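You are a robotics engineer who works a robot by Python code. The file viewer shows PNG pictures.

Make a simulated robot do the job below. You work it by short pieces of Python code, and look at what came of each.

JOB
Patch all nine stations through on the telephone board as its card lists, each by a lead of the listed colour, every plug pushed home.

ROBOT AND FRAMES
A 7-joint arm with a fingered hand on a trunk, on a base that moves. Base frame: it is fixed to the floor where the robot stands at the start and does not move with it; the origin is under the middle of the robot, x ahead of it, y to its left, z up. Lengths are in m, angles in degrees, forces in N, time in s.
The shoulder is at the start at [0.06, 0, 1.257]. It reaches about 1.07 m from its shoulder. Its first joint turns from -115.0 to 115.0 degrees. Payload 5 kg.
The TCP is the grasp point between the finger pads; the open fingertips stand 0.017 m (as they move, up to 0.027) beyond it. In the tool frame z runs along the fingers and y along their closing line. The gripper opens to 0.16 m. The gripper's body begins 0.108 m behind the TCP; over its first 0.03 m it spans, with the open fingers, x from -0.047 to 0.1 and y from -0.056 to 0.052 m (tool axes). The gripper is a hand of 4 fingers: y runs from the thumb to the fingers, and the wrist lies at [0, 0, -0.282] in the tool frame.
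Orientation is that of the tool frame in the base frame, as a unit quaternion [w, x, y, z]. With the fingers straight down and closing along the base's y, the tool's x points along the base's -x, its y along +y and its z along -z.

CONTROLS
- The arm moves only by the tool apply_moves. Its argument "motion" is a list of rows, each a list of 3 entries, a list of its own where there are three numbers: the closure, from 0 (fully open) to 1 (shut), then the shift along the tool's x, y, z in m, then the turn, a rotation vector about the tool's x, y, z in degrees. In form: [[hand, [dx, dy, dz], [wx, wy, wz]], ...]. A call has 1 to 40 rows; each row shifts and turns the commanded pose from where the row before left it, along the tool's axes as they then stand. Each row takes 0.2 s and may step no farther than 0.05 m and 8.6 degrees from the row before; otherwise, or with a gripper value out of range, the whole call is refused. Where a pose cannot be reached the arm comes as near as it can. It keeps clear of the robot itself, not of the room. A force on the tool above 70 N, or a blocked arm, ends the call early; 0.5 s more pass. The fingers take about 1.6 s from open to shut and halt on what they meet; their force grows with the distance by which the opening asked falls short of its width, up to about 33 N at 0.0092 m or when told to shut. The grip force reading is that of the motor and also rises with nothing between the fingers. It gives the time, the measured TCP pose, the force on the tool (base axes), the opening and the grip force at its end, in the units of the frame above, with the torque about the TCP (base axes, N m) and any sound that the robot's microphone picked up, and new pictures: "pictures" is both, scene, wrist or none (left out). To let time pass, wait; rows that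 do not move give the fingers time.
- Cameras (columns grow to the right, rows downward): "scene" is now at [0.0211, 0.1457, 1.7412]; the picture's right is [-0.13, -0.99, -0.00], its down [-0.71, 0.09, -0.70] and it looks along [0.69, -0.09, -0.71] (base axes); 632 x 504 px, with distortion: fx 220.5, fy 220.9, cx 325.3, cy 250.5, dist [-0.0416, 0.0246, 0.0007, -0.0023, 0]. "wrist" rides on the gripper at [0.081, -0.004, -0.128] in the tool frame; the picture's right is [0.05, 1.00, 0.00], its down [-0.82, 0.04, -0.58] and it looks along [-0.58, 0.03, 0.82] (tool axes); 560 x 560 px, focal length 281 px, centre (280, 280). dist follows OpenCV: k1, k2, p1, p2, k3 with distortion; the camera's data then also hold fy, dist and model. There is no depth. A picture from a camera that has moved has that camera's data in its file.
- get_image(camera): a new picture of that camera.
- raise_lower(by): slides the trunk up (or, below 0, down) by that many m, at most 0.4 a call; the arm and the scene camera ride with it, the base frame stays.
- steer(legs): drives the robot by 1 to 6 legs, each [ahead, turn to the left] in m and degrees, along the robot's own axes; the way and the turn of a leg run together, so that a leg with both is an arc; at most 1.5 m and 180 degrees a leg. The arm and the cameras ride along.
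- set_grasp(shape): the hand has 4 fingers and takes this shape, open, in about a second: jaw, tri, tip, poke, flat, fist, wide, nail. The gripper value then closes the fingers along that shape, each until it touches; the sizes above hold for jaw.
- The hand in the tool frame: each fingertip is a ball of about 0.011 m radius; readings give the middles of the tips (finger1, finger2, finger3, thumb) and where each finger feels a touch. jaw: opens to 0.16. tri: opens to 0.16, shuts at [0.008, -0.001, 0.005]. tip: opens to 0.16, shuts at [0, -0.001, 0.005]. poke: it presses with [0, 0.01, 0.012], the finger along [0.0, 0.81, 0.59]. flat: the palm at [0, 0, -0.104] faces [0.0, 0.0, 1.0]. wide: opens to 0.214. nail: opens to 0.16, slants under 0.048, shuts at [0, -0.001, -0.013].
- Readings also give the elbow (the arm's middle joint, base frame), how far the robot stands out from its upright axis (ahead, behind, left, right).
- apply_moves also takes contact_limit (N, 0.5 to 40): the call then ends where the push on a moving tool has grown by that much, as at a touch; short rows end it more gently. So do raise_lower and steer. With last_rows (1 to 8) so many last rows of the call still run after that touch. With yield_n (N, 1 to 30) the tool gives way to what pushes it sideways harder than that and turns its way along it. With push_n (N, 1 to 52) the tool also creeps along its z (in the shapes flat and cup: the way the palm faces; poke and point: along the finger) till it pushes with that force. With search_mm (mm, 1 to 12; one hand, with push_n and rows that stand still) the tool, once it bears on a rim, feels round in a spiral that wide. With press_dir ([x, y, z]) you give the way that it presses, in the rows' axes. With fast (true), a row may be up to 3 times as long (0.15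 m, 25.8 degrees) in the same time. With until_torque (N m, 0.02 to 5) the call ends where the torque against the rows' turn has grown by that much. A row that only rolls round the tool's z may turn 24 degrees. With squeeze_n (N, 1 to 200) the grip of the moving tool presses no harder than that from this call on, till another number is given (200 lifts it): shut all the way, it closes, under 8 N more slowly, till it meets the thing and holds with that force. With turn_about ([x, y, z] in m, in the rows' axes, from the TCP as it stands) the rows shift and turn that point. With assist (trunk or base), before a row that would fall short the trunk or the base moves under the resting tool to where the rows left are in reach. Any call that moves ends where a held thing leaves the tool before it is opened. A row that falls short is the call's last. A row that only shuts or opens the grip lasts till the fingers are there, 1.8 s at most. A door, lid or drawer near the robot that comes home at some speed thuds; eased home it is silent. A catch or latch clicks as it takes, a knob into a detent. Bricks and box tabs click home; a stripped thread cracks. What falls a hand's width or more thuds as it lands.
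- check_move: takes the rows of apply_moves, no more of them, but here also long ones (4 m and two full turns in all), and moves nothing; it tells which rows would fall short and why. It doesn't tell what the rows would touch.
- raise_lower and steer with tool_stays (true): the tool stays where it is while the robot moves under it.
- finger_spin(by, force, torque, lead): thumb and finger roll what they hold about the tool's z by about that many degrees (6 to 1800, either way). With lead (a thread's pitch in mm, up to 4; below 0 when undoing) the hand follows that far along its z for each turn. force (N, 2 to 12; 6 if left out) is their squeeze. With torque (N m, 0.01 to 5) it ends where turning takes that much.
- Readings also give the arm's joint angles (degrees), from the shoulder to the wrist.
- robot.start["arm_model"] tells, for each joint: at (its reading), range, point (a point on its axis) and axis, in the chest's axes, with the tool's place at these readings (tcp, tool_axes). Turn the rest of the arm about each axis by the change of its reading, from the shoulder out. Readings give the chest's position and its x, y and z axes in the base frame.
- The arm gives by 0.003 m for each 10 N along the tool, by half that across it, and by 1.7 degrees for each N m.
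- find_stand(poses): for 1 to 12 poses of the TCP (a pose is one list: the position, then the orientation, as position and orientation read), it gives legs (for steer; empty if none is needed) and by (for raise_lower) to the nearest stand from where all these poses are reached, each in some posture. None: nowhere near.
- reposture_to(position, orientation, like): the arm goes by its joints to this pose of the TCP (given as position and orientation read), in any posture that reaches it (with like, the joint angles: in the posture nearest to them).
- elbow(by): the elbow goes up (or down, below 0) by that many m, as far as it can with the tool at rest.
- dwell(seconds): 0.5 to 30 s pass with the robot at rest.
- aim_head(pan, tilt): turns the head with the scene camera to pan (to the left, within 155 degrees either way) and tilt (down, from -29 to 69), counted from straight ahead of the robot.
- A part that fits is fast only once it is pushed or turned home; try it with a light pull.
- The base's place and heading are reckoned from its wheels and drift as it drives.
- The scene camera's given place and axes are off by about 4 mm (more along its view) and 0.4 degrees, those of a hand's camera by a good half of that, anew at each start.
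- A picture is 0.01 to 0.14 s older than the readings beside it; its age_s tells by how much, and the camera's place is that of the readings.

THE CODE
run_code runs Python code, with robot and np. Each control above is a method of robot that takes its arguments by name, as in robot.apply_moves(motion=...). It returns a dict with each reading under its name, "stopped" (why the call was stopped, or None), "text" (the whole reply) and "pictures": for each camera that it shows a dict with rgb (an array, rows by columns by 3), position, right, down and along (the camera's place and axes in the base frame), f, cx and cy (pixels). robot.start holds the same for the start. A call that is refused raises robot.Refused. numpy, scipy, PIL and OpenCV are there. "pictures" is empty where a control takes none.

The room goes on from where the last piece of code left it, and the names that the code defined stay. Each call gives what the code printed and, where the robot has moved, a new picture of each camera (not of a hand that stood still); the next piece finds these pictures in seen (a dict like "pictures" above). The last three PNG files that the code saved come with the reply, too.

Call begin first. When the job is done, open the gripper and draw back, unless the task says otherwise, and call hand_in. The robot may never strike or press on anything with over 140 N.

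Request:
begin()

```text
The code runs in /workdir/runs/start0.
clock: 0.0
position: [0.5426, -0.3706, 0.984]
orientation: [0.0, 0.001, 1.0, 0.001]
force: [-0.5, 0.5, -1.7]
moment: [0.03, 0.02, 0.04]
opening: 0.1598
finger_force: 0.1
shape: jaw
fingertips: [[0.03, 0.0902, 0.0065], [0.0008, 0.0897, 0.0076], [-0.0294, 0.0897, 0.0071], [0.0004, -0.0917, 0.0037]]
joint angles: [45.9, 44.3, 11.9, 89.9, -25.8, 54.8, -134.1]
elbow: [0.2725, -0.2064, 1.5062]
trunk travel left (down, up): [-0.866, 0.124]
robot x, y, heading: [0.0018, -0.0018, -0.3]
stands out: [0.609, 0.302, 0.345, 0.478]
chest position: [-0.0004, 0.0007, 1.2582]
chest axes: [[1.0, 0.0, -0.0001], [0.0, 1.0, 0.0001], [0.0001, -0.0001, 1.0]]
head pan, tilt: [-7.6, 45.5]
at 0 s; pictures: scene, wrist
```

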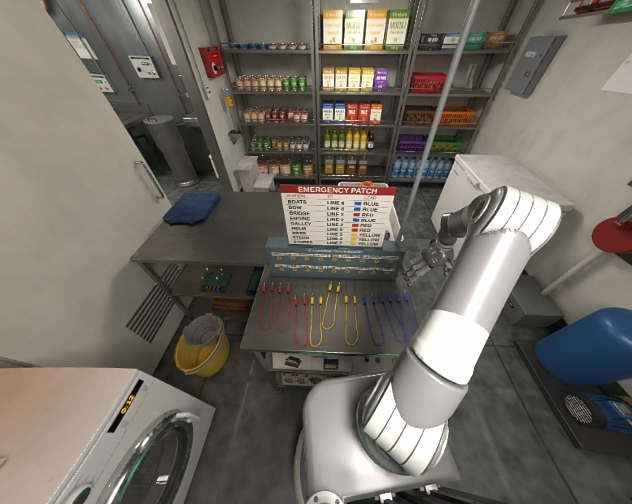

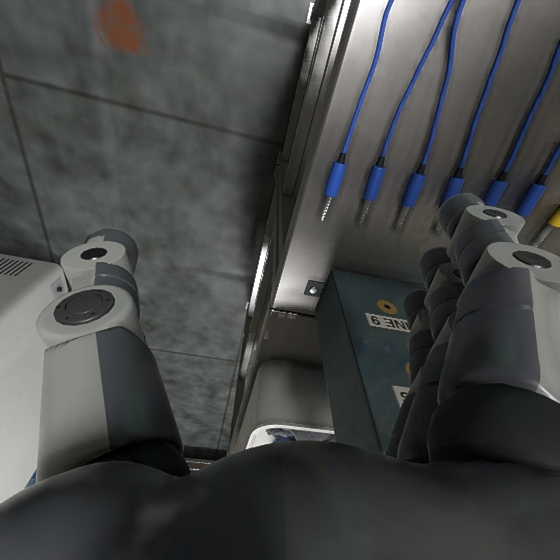

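```python
from PIL import Image
import pprint
s=robot.start
print({k:v for k,v in s.items() if k not in('pictures','text')})
for c,p in s['pictures'].items():
    print(c,{k:v for k,v in p.items() if k!='rgb'})
im=Image.fromarray(s['pictures']['scene']['rgb'])
im.crop((230,170,450,370)).resize((1320,1200),Image.LANCZOS).save('a.png')
```

```text
{'stopped': None, 'clock': 0.0, 'position': [0.5426, -0.3706, 0.984], 'orientation': [0.0, 0.001, 1.0, 0.001], 'force': [-0.5, 0.5, -1.7], 'moment': [0.03, 0.02, 0.04], 'opening': 0.1598, 'finger_force': 0.1, 'shape': 'jaw', 'fingertips': [[0.03, 0.0902, 0.0065], [0.0008, 0.0897, 0.0076], [-0.0294, 0.0897, 0.0071], [0.0004, -0.0917, 0.0037]], 'joint angles': [45.9, 44.3, 11.9, 89.9, -25.8, 54.8, -134.1], 'elbow': [0.2725, -0.2064, 1.5062], 'trunk travel left (down, up)': [-0.866, 0.124], 'robot x, y, heading': [0.0018, -0.0018, -0.3], 'stands out': [0.609, 0.302, 0.345, 0.478], 'chest position': [-0.0004, 0.0007, 1.2582], 'chest axes': [[1.0, 0.0, -0.0001], [0.0, 1.0, 0.0001], [0.0001, -0.0001, 1.0]], 'head pan, tilt': [-7.6, 45.5], 'arm_model': {'at': [45.87, 44.31, 11.86, 89.9, -25.85, 54.79, -134.08], 'range': [[-112.0, 112.0], [-18.0, 155.0], [-147.0, 147.0], [2.0, 147.0], [-164.0, 164.0], [-164.0, 164.0], [-172.0, 172.0]], 'point': [[0.0599, 0.0001, -0.0999], [0.0599, 0.0001, 0.0001], [0.1164, -0.0581, 0.0831], [0.2732, -0.2081, 0.2499], [0.3724, -0.2732, 0.1924], [0.5424, -0.3695, 0.01], [0.5424, -0.3695, -0.06]], 'axis': [[0.0001, -0.0001, -1.0], [0.7178, 0.6963, 0.0], [0.4864, -0.5014, 0.7156], [0.6, 0.787, 0.1436], [0.636, -0.3604, -0.6824], [0.6025, 0.6221, -0.5], [0.0002, 0.0, -1.0]], 'slides': [False, False, False, False, False, False, False], 'tcp': [0.5425, -0.3695, -0.2718], 'tool_axes': [[-1.0, 0.0, -0.0002], [0.0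, 1.0, 0.0], [0.0002, 0.0, -1.0]]}}
scene {'position': array([0.0211, 0.1457, 1.7412]), 'right': array([-1.318e-01, -9.913e-01, -1.000e-04]), 'down': array([-0.7077,  0.0941, -0.7003]), 'along': array([ 0.6942, -0.0922, -0.7139]), 'f': 220.5, 'cx': 325.3, 'cy': 250.5, 'fy': 220.9, 'dist': array([-0.0416,  0.0246,  0.0007, -0.0023,  0.    ]), 'model': 'radial', 'age_s': 0.026}
wrist {'position': array([ 0.462 , -0.3748,  1.1142]), 'right': array([-5.050e-02,  9.988e-01, -2.000e-04]), 'down': array([0.8149, 0.0413, 0.5782]), 'along': array([ 0.5774,  0.029 , -0.8159]), 'f': 281.4, 'cx': 280.0, 'cy': 280.0, 'age_s': 0.037}
at 0 s; pictures: a.png
```

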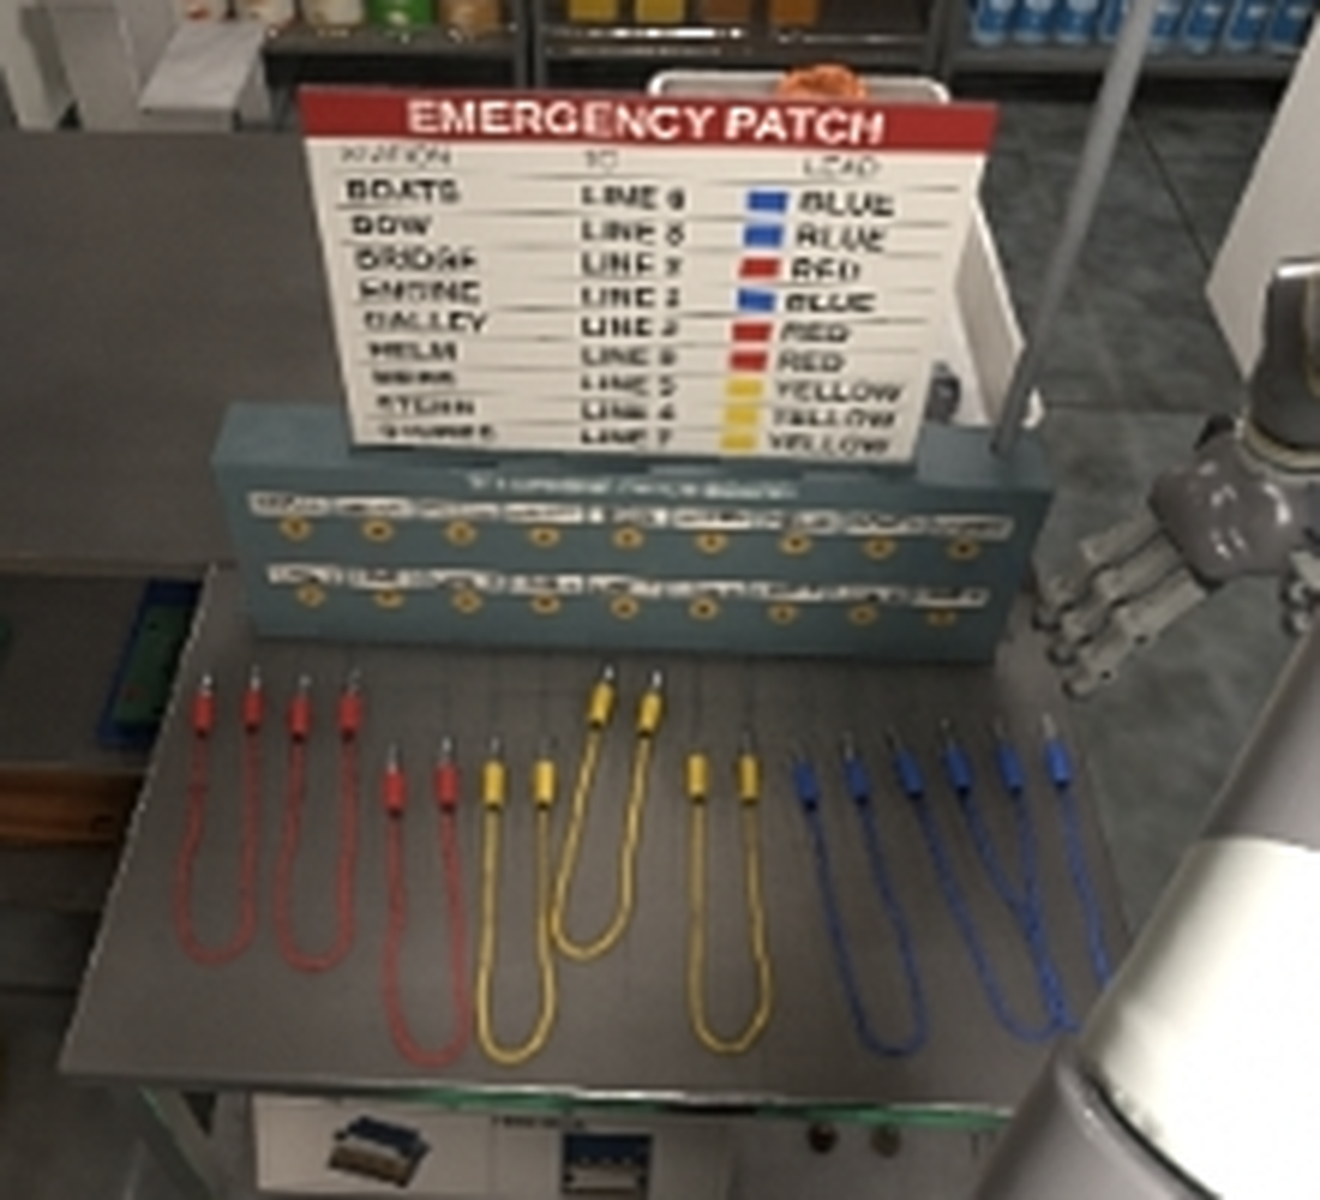

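```python
import cv2
from scipy.spatial.transform import Rotation as Rot, Slerp
np.set_printoptions(precision=4,suppress=True,linewidth=160)
def Rq(q): return Rot.from_quat([q[1],q[2],q[3],q[0]]).as_matrix()
def qR(R):
    q=Rot.from_matrix(R).as_quat(); return [float(q[3]),float(q[0]),float(q[1]),float(q[2])]
def Kof(p): return np.array([[p['f'],0,p['cx']],[0,p.get('fy',p['f']),p['cy']],[0,0,1.]])
def ray(p,u,v):
    d=p.get('dist',None)
    if d is not None:
        xy=cv2.undistortPoints(np.array([[[u,v]]],float),Kof(p),np.array(d,float))[0,0]
    else: xy=[(u-p['cx'])/p['f'],(v-p['cy'])/p['f']]
    r=xy[0]*np.array(p['right'])+xy[1]*np.array(p['down'])+np.array(p['along'])
    return np.array(p['position'],float),r/np.linalg.norm(r)
def proj(p,X):
    X=np.atleast_2d(X)-np.array(p['position'])
    C=np.stack([X@p['right'],X@p['down'],X@p['along']],1)
    d=p.get('dist',None)
    uv,_=cv2.projectPoints(C.reshape(-1,1,3),np.zeros(3),np.zeros(3),Kof(p),np.array(d,float) if d is not None else np.zeros(5))
    return uv[:,0]
def tri(obs):
    A=np.zeros((3,3));b=np.zeros(3);rs=[]
    for p,u,v in obs:
        o,d=ray(p,u,v);M=np.eye(3)-np.outer(d,d);A+=M;b+=M@o;rs.append((o,M))
    X=np.linalg.solve(A,b)
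    return X,np.array([np.linalg.norm(M@(X-o)) for o,M in rs])
def onplane(p,u,v,ax,val):
    o,d=ray(p,u,v);return o+d*(val-o[ax])/d[ax]
S0=s['pictures']['scene'];W0=s['pictures']['wrist']
sc=lambda u,v:(S0,230+u/6-.5,170+v/6-.5)
print(tri([sc(1058,762),(W0,336,180)]))
print(tri([sc(1010,766),(W0,375,183)]))
print(tri([sc(958,768),(W0,414,189)]))
print('line9',tri([sc(940,615),(W0,387,307)]))
print('corner',tri([sc(995,662),(W0,333,268)]))
```

```text
(array([ 0.5406, -0.3154,  0.8359]), array([0.0031, 0.0031]))
(array([ 0.5425, -0.2762,  0.8345]), array([0.0036, 0.0036]))
(array([ 0.5474, -0.2349,  0.8324]), array([0.004, 0.004]))
line9 (array([ 0.6632, -0.2468,  0.8804]), array([0.0043, 0.0043]))
corner (array([ 0.6463, -0.3013,  0.8299]), array([0.0034, 0.0034]))
at 0 s; pictures: none, as the robot has not moved
```

```python
class St: pass
G=St(); G.r=s; G.hand=0.0; G.log=[]
def upd(r):
    G.r=r; return r
def pose(): return np.array(G.r['position'],float),Rq(G.r['orientation'])
def Rtilt(th,yaw=0,flip=False,roll=0):
    # fingers down, tilted forward by th (deg), then yawed about base z
    R0=np.array([[-1,0,0],[0,1,0],[0,0,-1.]])
    if flip: R0=R0@Rot.from_euler('z',180,degrees=True).as_matrix()
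    return Rot.from_euler('z',yaw,degrees=True).as_matrix()@Rot.from_euler('x',roll,degrees=True).as_matrix()@Rot.from_euler('y',-th,degrees=True).as_matrix()@R0
def rows_to(p0,R0,p1,R1,hand,step=0.03,astep=6.0,nmin=1):
    p1=np.array(p1,float)
    rv=Rot.from_matrix(R0.T@R1).as_rotvec()
    n=max(nmin,int(np.ceil(np.linalg.norm(p1-p0)/step-1e-9)),int(np.ceil(np.degrees(np.linalg.norm(rv))/astep-1e-9)))
    rows=[];R=R0.copy();dR=Rot.from_rotvec(rv/n).as_matrix()
    for i in range(n):
        rows.append([float(hand),[float(x) for x in R.T@((p1-p0)/n)],[float(x) for x in np.degrees(rv/n)]]);R=R@dR
    return rows
def brief(r=None):
    r=r or G.r
    print('t',r['clock'],'pos',r['position'],'F',r['force'],'op',r['opening'],'ff',r['finger_force'],'stop',r['stopped'],'J',r['joint angles'])
def path_rows(wps,hand,step=0.03,astep=6.0):
    p,R=pose();rows=[]
    for (p1,R1) in wps:
        R1=R if R1 is None else R1
        rows+=rows_to(p,R,p1,R1,hand,step,astep);p,R=np.array(p1,float),R1
    return rows
def go(wps,hand=None,step=0.03,astep=6.0,pictures='none',quiet=False,**kw):
    if hand is None: hand=G.hand
    G.hand=hand
    rows=path_rows(wps,hand,step,astep)
    while rows:
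        ch,rows=rows[:40],rows[40:]
        k=dict(kw)
        if pictures!='none' and not rows: k['pictures']=pictures
        r=upd(robot.apply_moves(motion=ch,**k))
        if r['stopped']: break
    if not quiet or r['stopped']: brief()
    return r
def chk(wps):
    r=robot.check_move(motion=path_rows(wps,G.hand,0.2,30)); print(r['text'])
def pic(cam='wrist'):
    r=robot.get_image(camera=cam); return r['pictures'][cam]
def save(p,name,box=None,k=2,rot=False):
    im=Image.fromarray(p['rgb'])
    if box: im=im.crop(box)
    im=im.resize((int(im.width*k),int(im.height*k)),Image.LANCZOS)
    if rot: im=im.rotate(180)
    im.save(name)
chk([([0.47,-0.37,1.05],Rtilt(0)),([0.47,-0.2,1.05],Rtilt(30)),([0.5,-0.02,1.05],Rtilt(45))])
print(onplane(*sc(258,638),2,0.825),onplane(*sc(995,662),2,0.825))
for uv in [(213,465),(1052,490),(300,88),(997,103),(295,527),(962,548),(310,596)]:
    print(uv,onplane(*sc(*uv),0,0.655))
for uv in [(60,1072),(990,1100),(210,565),(203,712),(215,962),(508,1060)]:
    print(uv,onplane(*sc(*uv),2,0.827))
```

```text
would fall short: row 3 (row 3: joint 4 at its end (1 is at the shoulder); short by 0.125 m and 11.0 degrees; the last pose is in reach with the trunk moved by -0.2 m; with assist the robot looks for a place from which the rows are in reach)
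fingertips at the last pose, as now bent (base frame): [[0.483, 0.071, 1.024], [0.504, 0.071, 1.045], [0.525, 0.071, 1.067], [0.502, -0.111, 1.048]]
[0.7646 0.3259 0.825 ] [ 0.6538 -0.3044  0.825 ]
(213, 465) [0.655  0.2976 1.1405]
(1052, 490) [ 0.655  -0.2993  1.0367]
(300, 88) [0.655  0.204  1.4006]
(997, 103) [ 0.655  -0.1788  1.3647]
(295, 527) [0.655  0.2547 1.0753]
(962, 548) [ 0.655  -0.2409  0.9803]
(310, 596) [0.655  0.255  1.0017]
(60, 1072) [0.4044 0.447  0.827 ]
(990, 1100) [ 0.3025 -0.1733  0.827 ]
(210, 565) [0.8539 0.372  0.827 ]
(203, 712) [0.6905 0.3683 0.827 ]
(215, 962) [0.47   0.3466 0.827 ]
(508, 1060) [0.3733 0.1446 0.827 ]
at 0 s; pictures: scene, wrist
```

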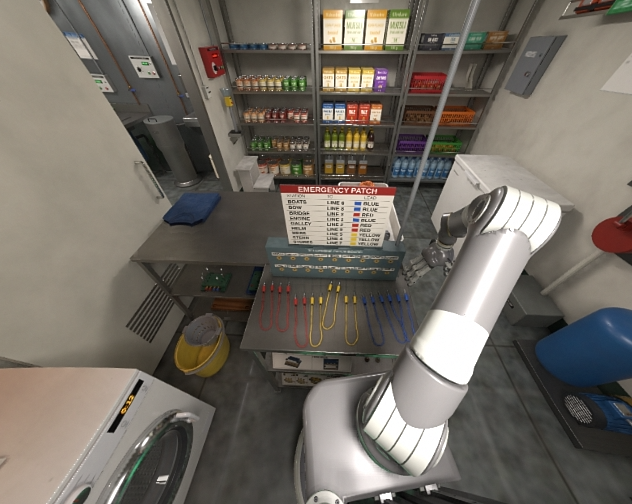

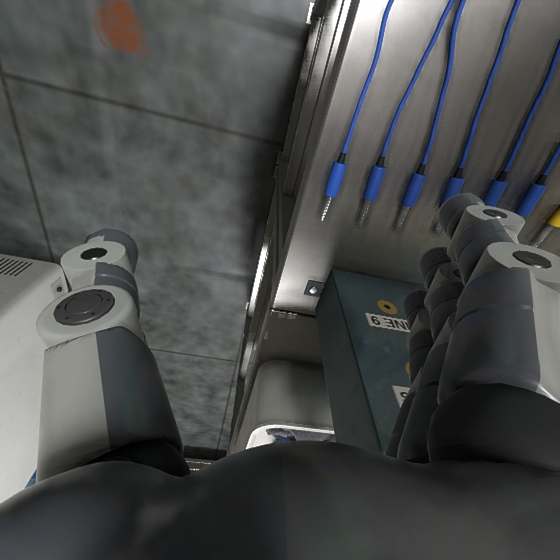

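```python
r=upd(robot.aim_head(pan=150,tilt=55)); save(r['pictures']['scene'],'a.png',k=1.5)
r=upd(robot.aim_head(pan=-150,tilt=55)); save(r['pictures']['scene'],'b.png',k=1.5)
r=upd(robot.aim_head(pan=-7.6,tilt=45.5))
```

```text
at 10 s; pictures: scene, wrist, a.png, b.png
```

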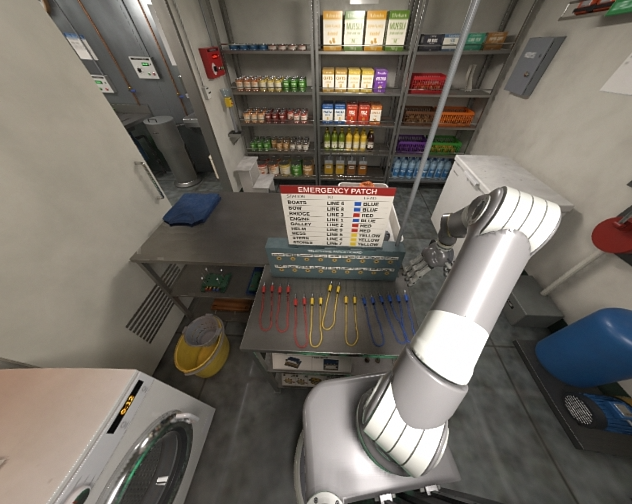

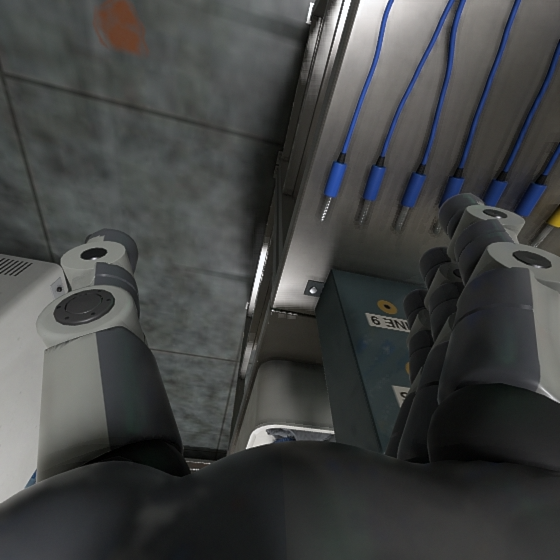

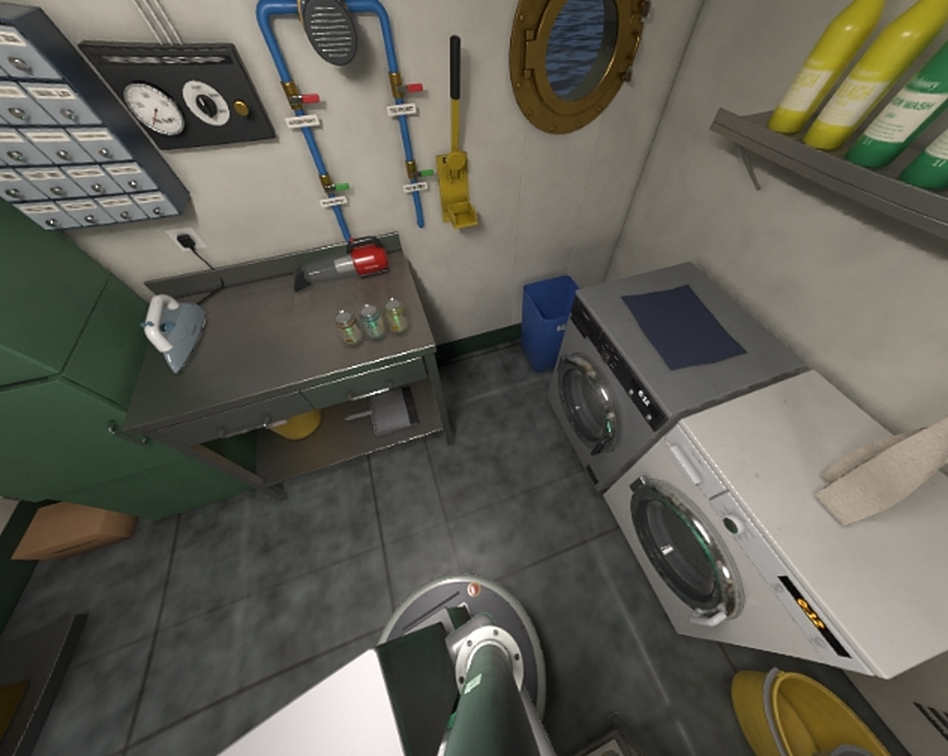

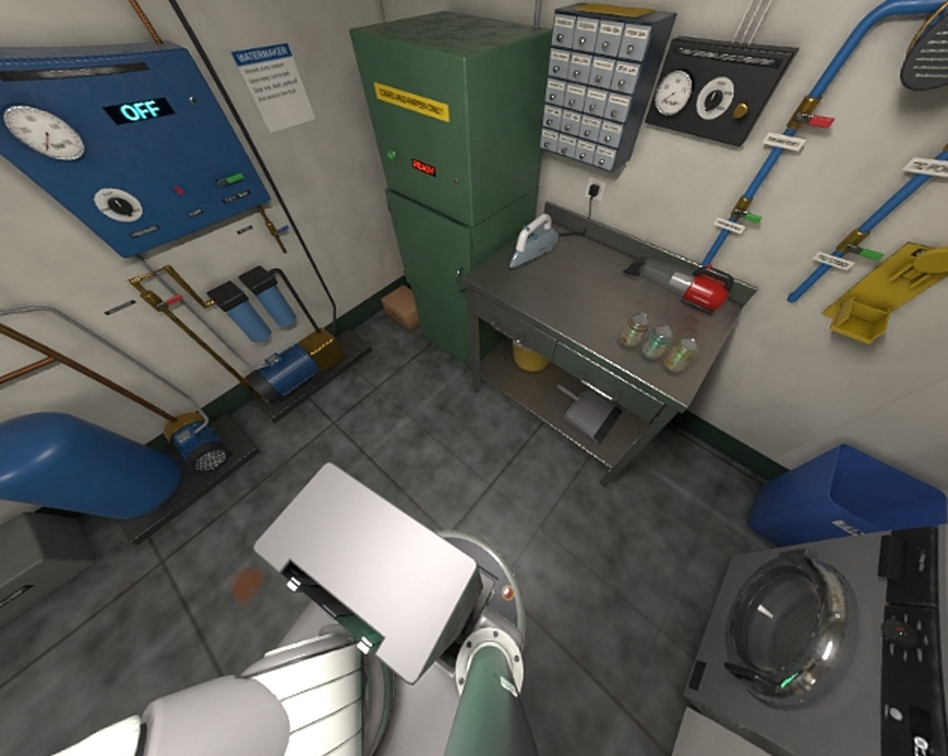

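```python
r=upd(robot.steer(legs=[[-0.15,0]])); print(r['text'])
chk([([0.42,-0.3,1.08],Rtilt(10,-10)),([0.47,-0.15,1.12],Rtilt(30,-10)),([0.56,0.03,1.15],Rtilt(50,-10))])
```

```text
clock: 11.4
position: [0.3909, -0.3672, 0.9844]
orientation: [0.0, -0.002, 1.0, 0.0]
force: [0.1, 0.0, -0.8]
moment: [0.0, 0.03, 0.01]
opening: 0.1598
finger_force: 0.0
shape: jaw
fingertips: [[0.03, 0.0902, 0.0065], [0.0008, 0.0897, 0.0076], [-0.0294, 0.0897, 0.0071], [0.0004, -0.0917, 0.0037]]
joint angles: [45.9, 44.3, 11.9, 89.9, -25.8, 54.7, -134.1]
elbow: [0.1207, -0.2062, 1.5067]
trunk travel left (down, up): [-0.866, 0.124]
robot x, y, heading: [-0.1555, -0.0029, 0.1]
stands out: [0.611, 0.302, 0.345, 0.477]
chest position: [-0.1515, 0.0001, 1.2564]
chest axes: [[1.0, 0.0031, -0.0011], [-0.0031, 1.0, 0.0001], [0.0011, -0.0001, 1.0]]
head pan, tilt: [-7.6, 45.4]
every row is in reach
fingertips at the last pose, as now bent (base frame): [[0.562, 0.121, 1.124], [0.581, 0.117, 1.147], [0.6, 0.114, 1.17], [0.547, -0.061, 1.148]]
at 11 s; pictures: scene, wrist
```

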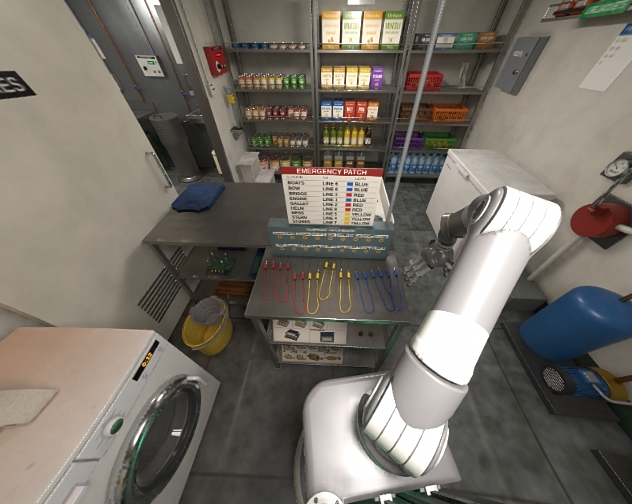

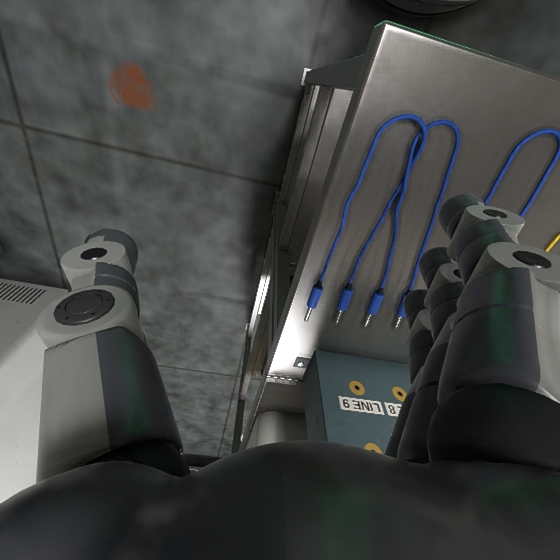

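```python
r=go([([0.42,-0.3,1.08],Rtilt(10,-10)),([0.47,-0.15,1.12],Rtilt(30,-10)),([0.57,0.03,1.18],Rtilt(50,-10))],pictures='both')
P={}
P['card']=pic(); save(P['card'],'a.png',k=2,rot=True)
r=go([([0.55,0.03,0.99],Rtilt(45,-10))])
P['mid']=pic(); save(P['mid'],'b.png',k=2,rot=True)
```

```text
t 15.8 pos [0.5696, 0.0314, 1.1817] F [0.4, 0.5, -0.9] op 0.1598 ff 0.1 stop None J [-49.1, 23.6, -47.3, 118.2, -14.7, -2.9, -51.5]
t 17.7 pos [0.5532, 0.0266, 0.9886] F [0.1, 0.0, -0.2] op 0.1598 ff 0.1 stop None J [-40.2, 45.8, -37.6, 119.9, -4.4, -23.9, -40.9]
at 18 s; pictures: scene, wrist, a.png, b.png
```

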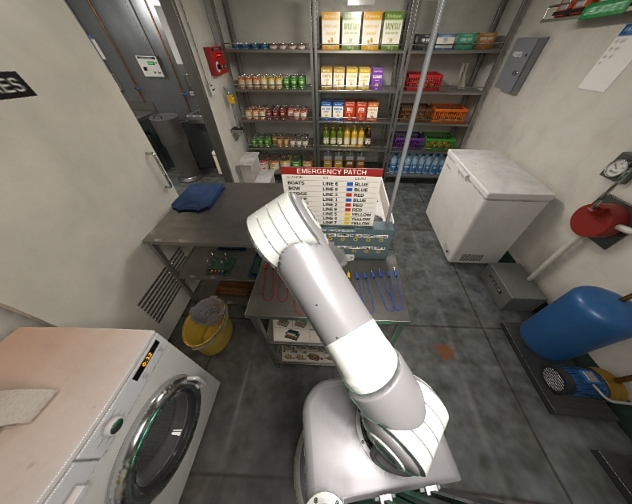

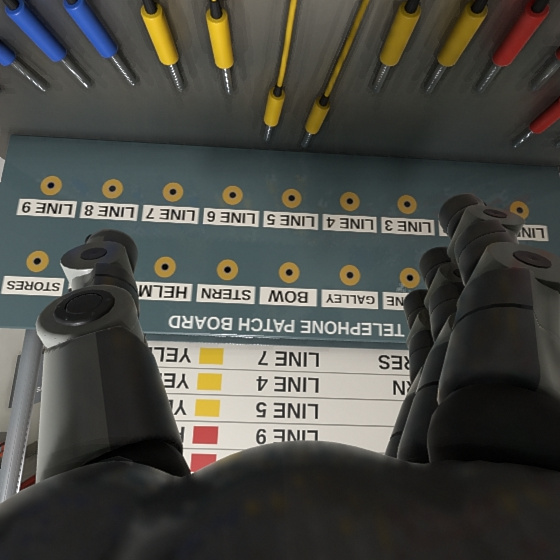

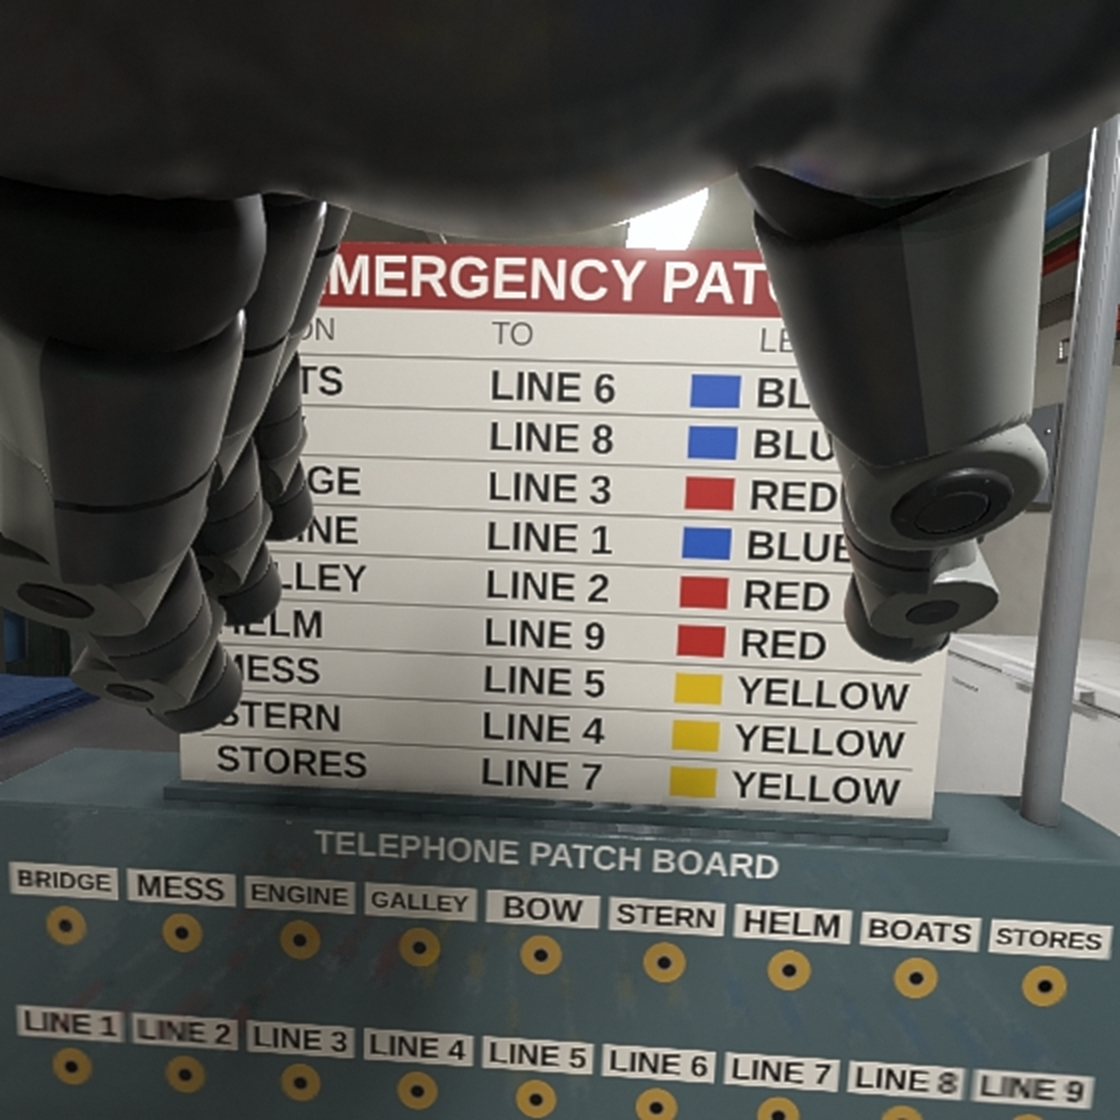

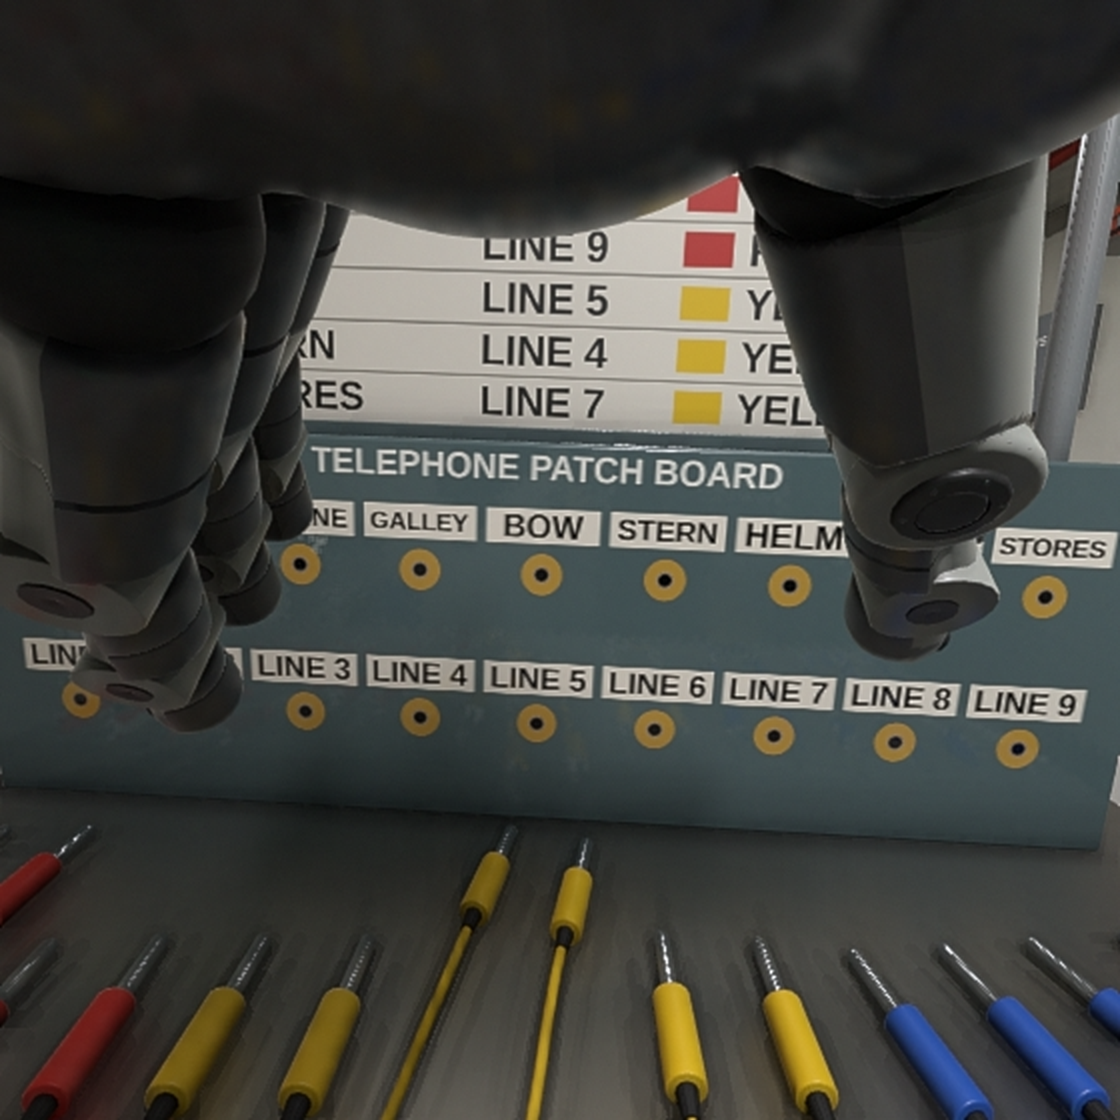

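```python
r=go([([0.50,0.03,1.02],Rtilt(35,-10))])
def grip(h,**kw):
    G.hand=h
    return upd(robot.apply_moves(motion=[[float(h),[0,0,0],[0,0,0]],[float(h),[0,0,0],[0,0,0]]],**kw))
ims=[]
for sh in ['tip','nail']:
    r=upd(robot.set_grasp(shape=sh)); print(sh,r['opening'],r['fingertips'])
    for h in [0.7,0.8,0.86,0.92,1.0]:
        r=grip(h); print(h,r['opening'],r['finger_force'],r['fingertips'])
        if h in (0.86,): ims.append(pic()['rgb'])
Image.fromarray(np.hstack([i[::-1,::-1] for i in ims])).resize((1680,840),Image.LANCZOS).save('a.png')
print(r['text'])
```

```text
t 18.7 pos [0.5003, 0.0321, 1.0221] F [1.3, 0.6, -0.5] op 0.1598 ff 0.0 stop None J [-33.2, 31.4, -29.0, 123.7, -19.9, -5.9, -44.2]
tip 0.1598 [[0.0304, 0.1221, -0.0137], [-0.0006, 0.0893, 0.0062], [-0.0301, 0.1221, -0.0125], [0.0003, -0.0931, 0.0039]]
0.7 0.0486 0.0 [[0.0303, 0.1227, -0.0129], [0.0004, 0.0339, 0.0059], [-0.0303, 0.1218, -0.0117], [0.0002, -0.0372, 0.0042]]
0.8 0.0315 0.1 [[0.0293, 0.1253, -0.015], [0.0, 0.0259, 0.0065], [-0.0305, 0.1233, -0.0149], [0.0008, -0.0278, 0.0037]]
0.86 0.0229 0.1 [[0.0295, 0.1221, -0.0124], [0.0002, 0.0201, 0.0054], [-0.0294, 0.1227, -0.0125], [-0.0004, -0.0238, 0.0033]]
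0.92 0.0124 0.0 [[0.0306, 0.1248, -0.0139], [0.0006, 0.0172, 0.006], [-0.0297, 0.1178, -0.0078], [-0.0001, -0.0192, 0.0035]]
1.0 0.0002 33.7 [[0.03, 0.1152, -0.0073], [-0.0005, 0.0073, 0.006], [-0.03, 0.1139, -0.0064], [0.0001, -0.0092, 0.0029]]
nail 0.1601 [[0.0299, 0.1241, -0.0138], [-0.0003, 0.0812, 0.0099], [-0.0302, 0.1228, -0.0145], [0.0001, -0.086, 0.0077]]
0.7 0.0486 0.1 [[0.0296, 0.1224, -0.0126], [-0.0002, 0.035, -0.0119], [-0.03, 0.1231, -0.0128], [-0.0001, -0.0354, -0.0149]]
0.8 0.0293 0.1 [[0.0298, 0.1218, -0.0126], [-0.0005, 0.0263, -0.0123], [-0.0296, 0.1249, -0.0132], [0.0006, -0.0277, -0.0133]]
0.86 0.0216 0.0 [[0.03, 0.1251, -0.0155], [0.0006, 0.0223, -0.0122], [-0.0299, 0.1215, -0.0111], [-0.0004, -0.0237, -0.0136]]
0.92 0.0114 0.0 [[0.0302, 0.1252, -0.0162], [0.0003, 0.017, -0.0124], [-0.0302, 0.1247, -0.0141], [-0.0001, -0.0183, -0.0136]]
1.0 0.0 32.9 [[0.0305, 0.1184, -0.0107], [0.0004, 0.0063, -0.013], [-0.0297, 0.1184, -0.0088], [-0.0004, -0.0109, -0.0158]]
clock: 37.3
position: [0.4998, 0.0312, 1.022]
orientation: [0.298, 0.085, 0.95, -0.027]
force: [0.3, -0.7, 1.0]
mean force: [-0.06, -0.26, 0.04]
moment: [-0.01, 0.01, -0.03]
opening: 0.0
finger_force: 32.9
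shape: nail
fingertips: [[0.0305, 0.1184, -0.0107], [0.0004, 0.0063, -0.013], [-0.0297, 0.1184, -0.0088], [-0.0004, -0.0109, -0.0158]]
joint angles: [-32.8, 31.3, -28.6, 123.6, -20.0, -5.6, -44.2]
elbow: [0.1102, 0.1103, 1.5701]
joints allow a turn about the tool's z of: [320.0, -240.0]
trunk travel left (down, up): [-0.866, 0.124]
robot x, y, heading: [-0.1554, -0.0029, 0.1]
stands out: [0.71, 0.302, 0.345, 0.345]
chest position: [-0.1534, 0.0001, 1.257]
chest axes: [[1.0, 0.0028, -0.0001], [-0.0028, 1.0, -0.0001], [0.0001, 0.0001, 1.0]]
head pan, tilt: [-7.6, 45.4]
at 37 s; pictures: scene, wrist, a.png
```

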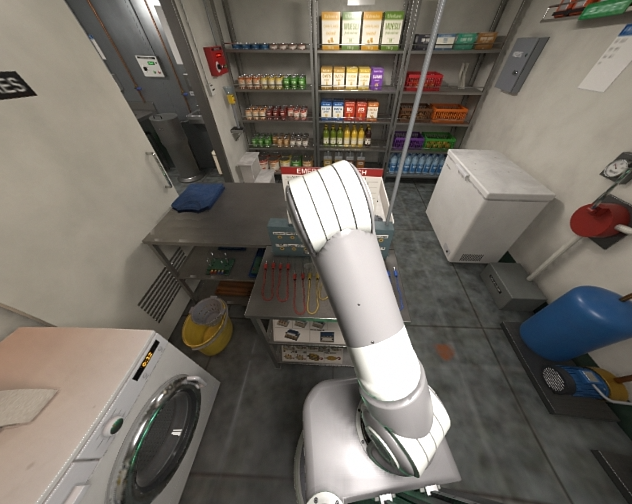

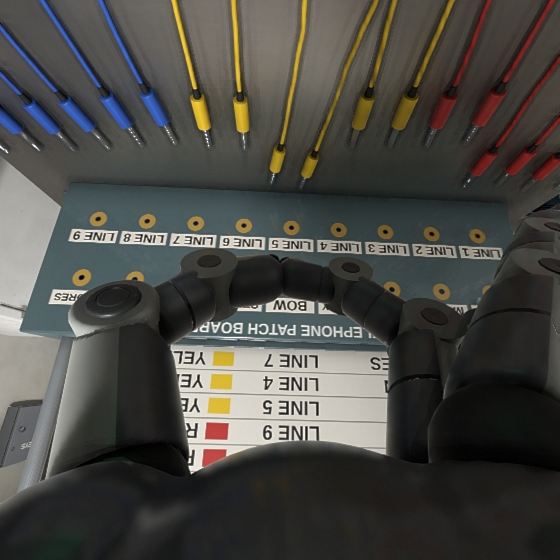

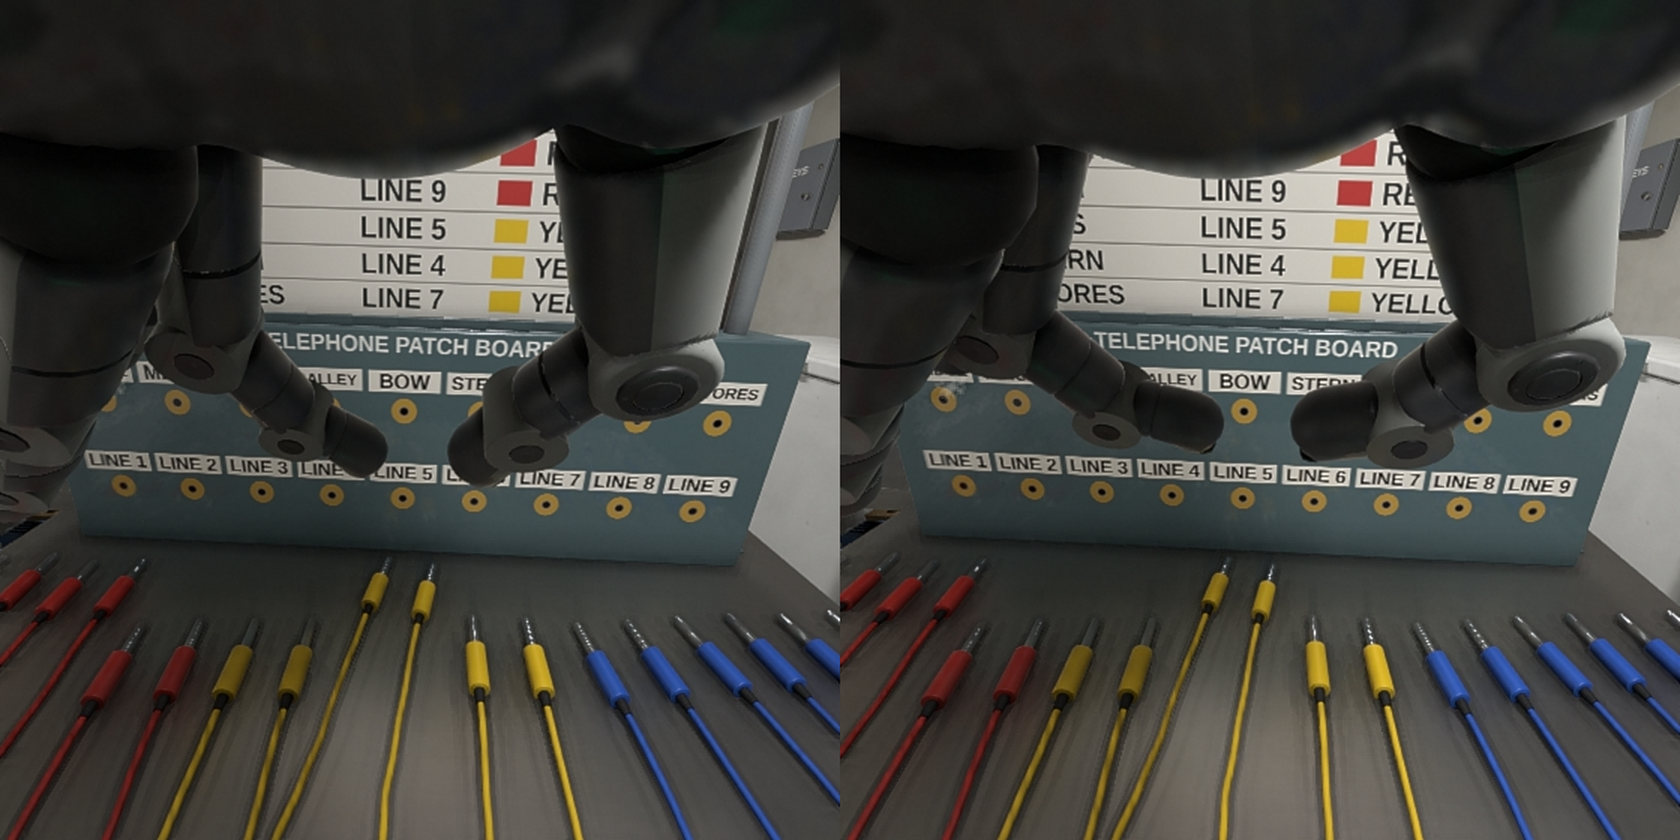

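```python
r=upd(robot.set_grasp(shape='tip')); G.hand=0.0
def shot():
    r=robot.get_image(camera='wrist'); p=dict(r['pictures']['wrist'])
    if 'position' in r: upd(r)
    p['tp'],p['tR']=pose(); return p
print(robot.get_image(camera='wrist').keys())
CAL=[]
for pos,th,yaw in [([0.60,0.03,0.98],35,-10),([0.62,0.15,1.02],30,-10),([0.63,0.22,0.96],40,-10),([0.60,0.2,1.0],30,-30),([0.58,-0.05,0.95],45,-10),([0.56,-0.15,1.0],30,-10),([0.55,-0.2,0.96],38,-10),([0.55,-0.15,1.0],35,15),([0.55,0.0,1.08],20,-10)]:
    go([(pos,Rtilt(th,yaw))]); upd(robot.dwell(seconds=0.5)); CAL.append(shot())
for p in CAL: print(p['tR'].T@(p['position']-p['tp']), p['tR'].T@p['along'],p['tR'].T@p['right'])
def mosaic(ims,name,cols=3,k=1):
    h,w=ims[0].shape[:2];rows=(len(ims)+cols-1)//cols
    M=np.zeros((rows*h,cols*w,3),np.uint8)
    for i,a in enumerate(ims): M[i//cols*h:i//cols*h+h,i%cols*w:i%cols*w+w]=a
    Image.fromarray(M).resize((int(cols*w*k),int(rows*h*k)),Image.LANCZOS).save(name)
mosaic([p['rgb'][::-1,::-1] for p in CAL],'a.png')
```

```text
dict_keys(['stopped', 'text', 'taken', 'pictures'])
t 39.5 pos [0.599, 0.0315, 0.9777] F [0.0, -0.1, -0.1] op 0.1599 ff 0.0 stop None J [-19.9, 43.6, -17.3, 104.6, -23.9, 0.3, -45.1]
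t 41.5 pos [0.6183, 0.1504, 1.0228] F [-0.6, -0.3, 0.2] op 0.1599 ff 0.0 stop None J [-23.9, 43.1, -10.1, 92.1, -26.3, 22.6, -49.6]
t 43.2 pos [0.6309, 0.2213, 0.9604] F [-0.3, 0.0, -0.8] op 0.1599 ff 0.1 stop None J [-45.1, 56.7, -29.3, 89.8, -23.7, 8.7, -26.8]
t 45.1 pos [0.6007, 0.1986, 0.9986] F [0.1, -0.6, 0.4] op 0.1599 ff 0.0 stop None J [-41.2, 51.4, -24.4, 84.5, -21.5, 35.5, -30.7]
t 47.9 pos [0.5812, -0.0502, 0.949] F [0.7, 0.5, 0.4] op 0.1599 ff 0.2 stop None J [-31.3, 54.5, -39.5, 114.3, -17.2, -32.4, -26.1]
t 50.3 pos [0.56, -0.1501, 1.0019] F [0.2, -0.5, 0.1] op 0.1599 ff 0.1 stop None J [-2.2, 39.3, -20.0, 106.8, -106.2, -15.4, 27.9]
t 52.1 pos [0.5479, -0.1992, 0.9587] F [-0.8, 0.3, 0.5] op 0.1599 ff 0.1 stop None J [1.6, 44.9, -22.2, 110.7, -48.4, -24.2, -27.4]
t 54.0 pos [0.5498, -0.1507, 0.9994] F [0.3, -0.3, -0.3] op 0.1599 ff 0.0 stop None J [7.6, 39.8, -17.6, 107.7, -84.2, -34.1, -12.9]
t 56.3 pos [0.5512, -0.003, 1.0805] F [0.0, 0.4, -0.5] op 0.1599 ff 0.0 stop None J [-37.2, 39.0, -48.1, 101.4, -125.6, -42.4, 79.6]
[ 0.0817 -0.0066 -0.1282] [-0.5767  0.03    0.8164] [ 0.0509  0.9987 -0.0006]
[ 0.0796 -0.0038 -0.1275] [-0.5755  0.0279  0.8173] [0.0492 0.9988 0.0005]
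[ 0.0803 -0.0048 -0.127 ] [-0.5763  0.0314  0.8167] [ 0.053   0.9986 -0.0009]
[ 0.0822 -0.0047 -0.1282] [-0.5764  0.0303  0.8166] [ 0.0519  0.9987 -0.0004]
[ 0.0806 -0.004  -0.1291] [-0.5761  0.0315  0.8167] [ 0.0516  0.9986 -0.0022]
[ 0.0817 -0.0049 -0.1268] [-0.5752  0.0297  0.8175] [0.0528 0.9987 0.0009]
[ 0.0806 -0.0065 -0.1275] [-0.5775  0.032   0.8158] [ 0.0532  0.9986 -0.0016]
[ 0.0799 -0.0065 -0.1283] [-0.5756  0.0325  0.817 ] [ 0.0547  0.9985 -0.0013]
[ 0.0806 -0.0046 -0.1273] [-0.5765  0.0291  0.8165] [ 0.0503  0.9987 -0.    ]
at 57 s; pictures: scene, wrist, a.png
```

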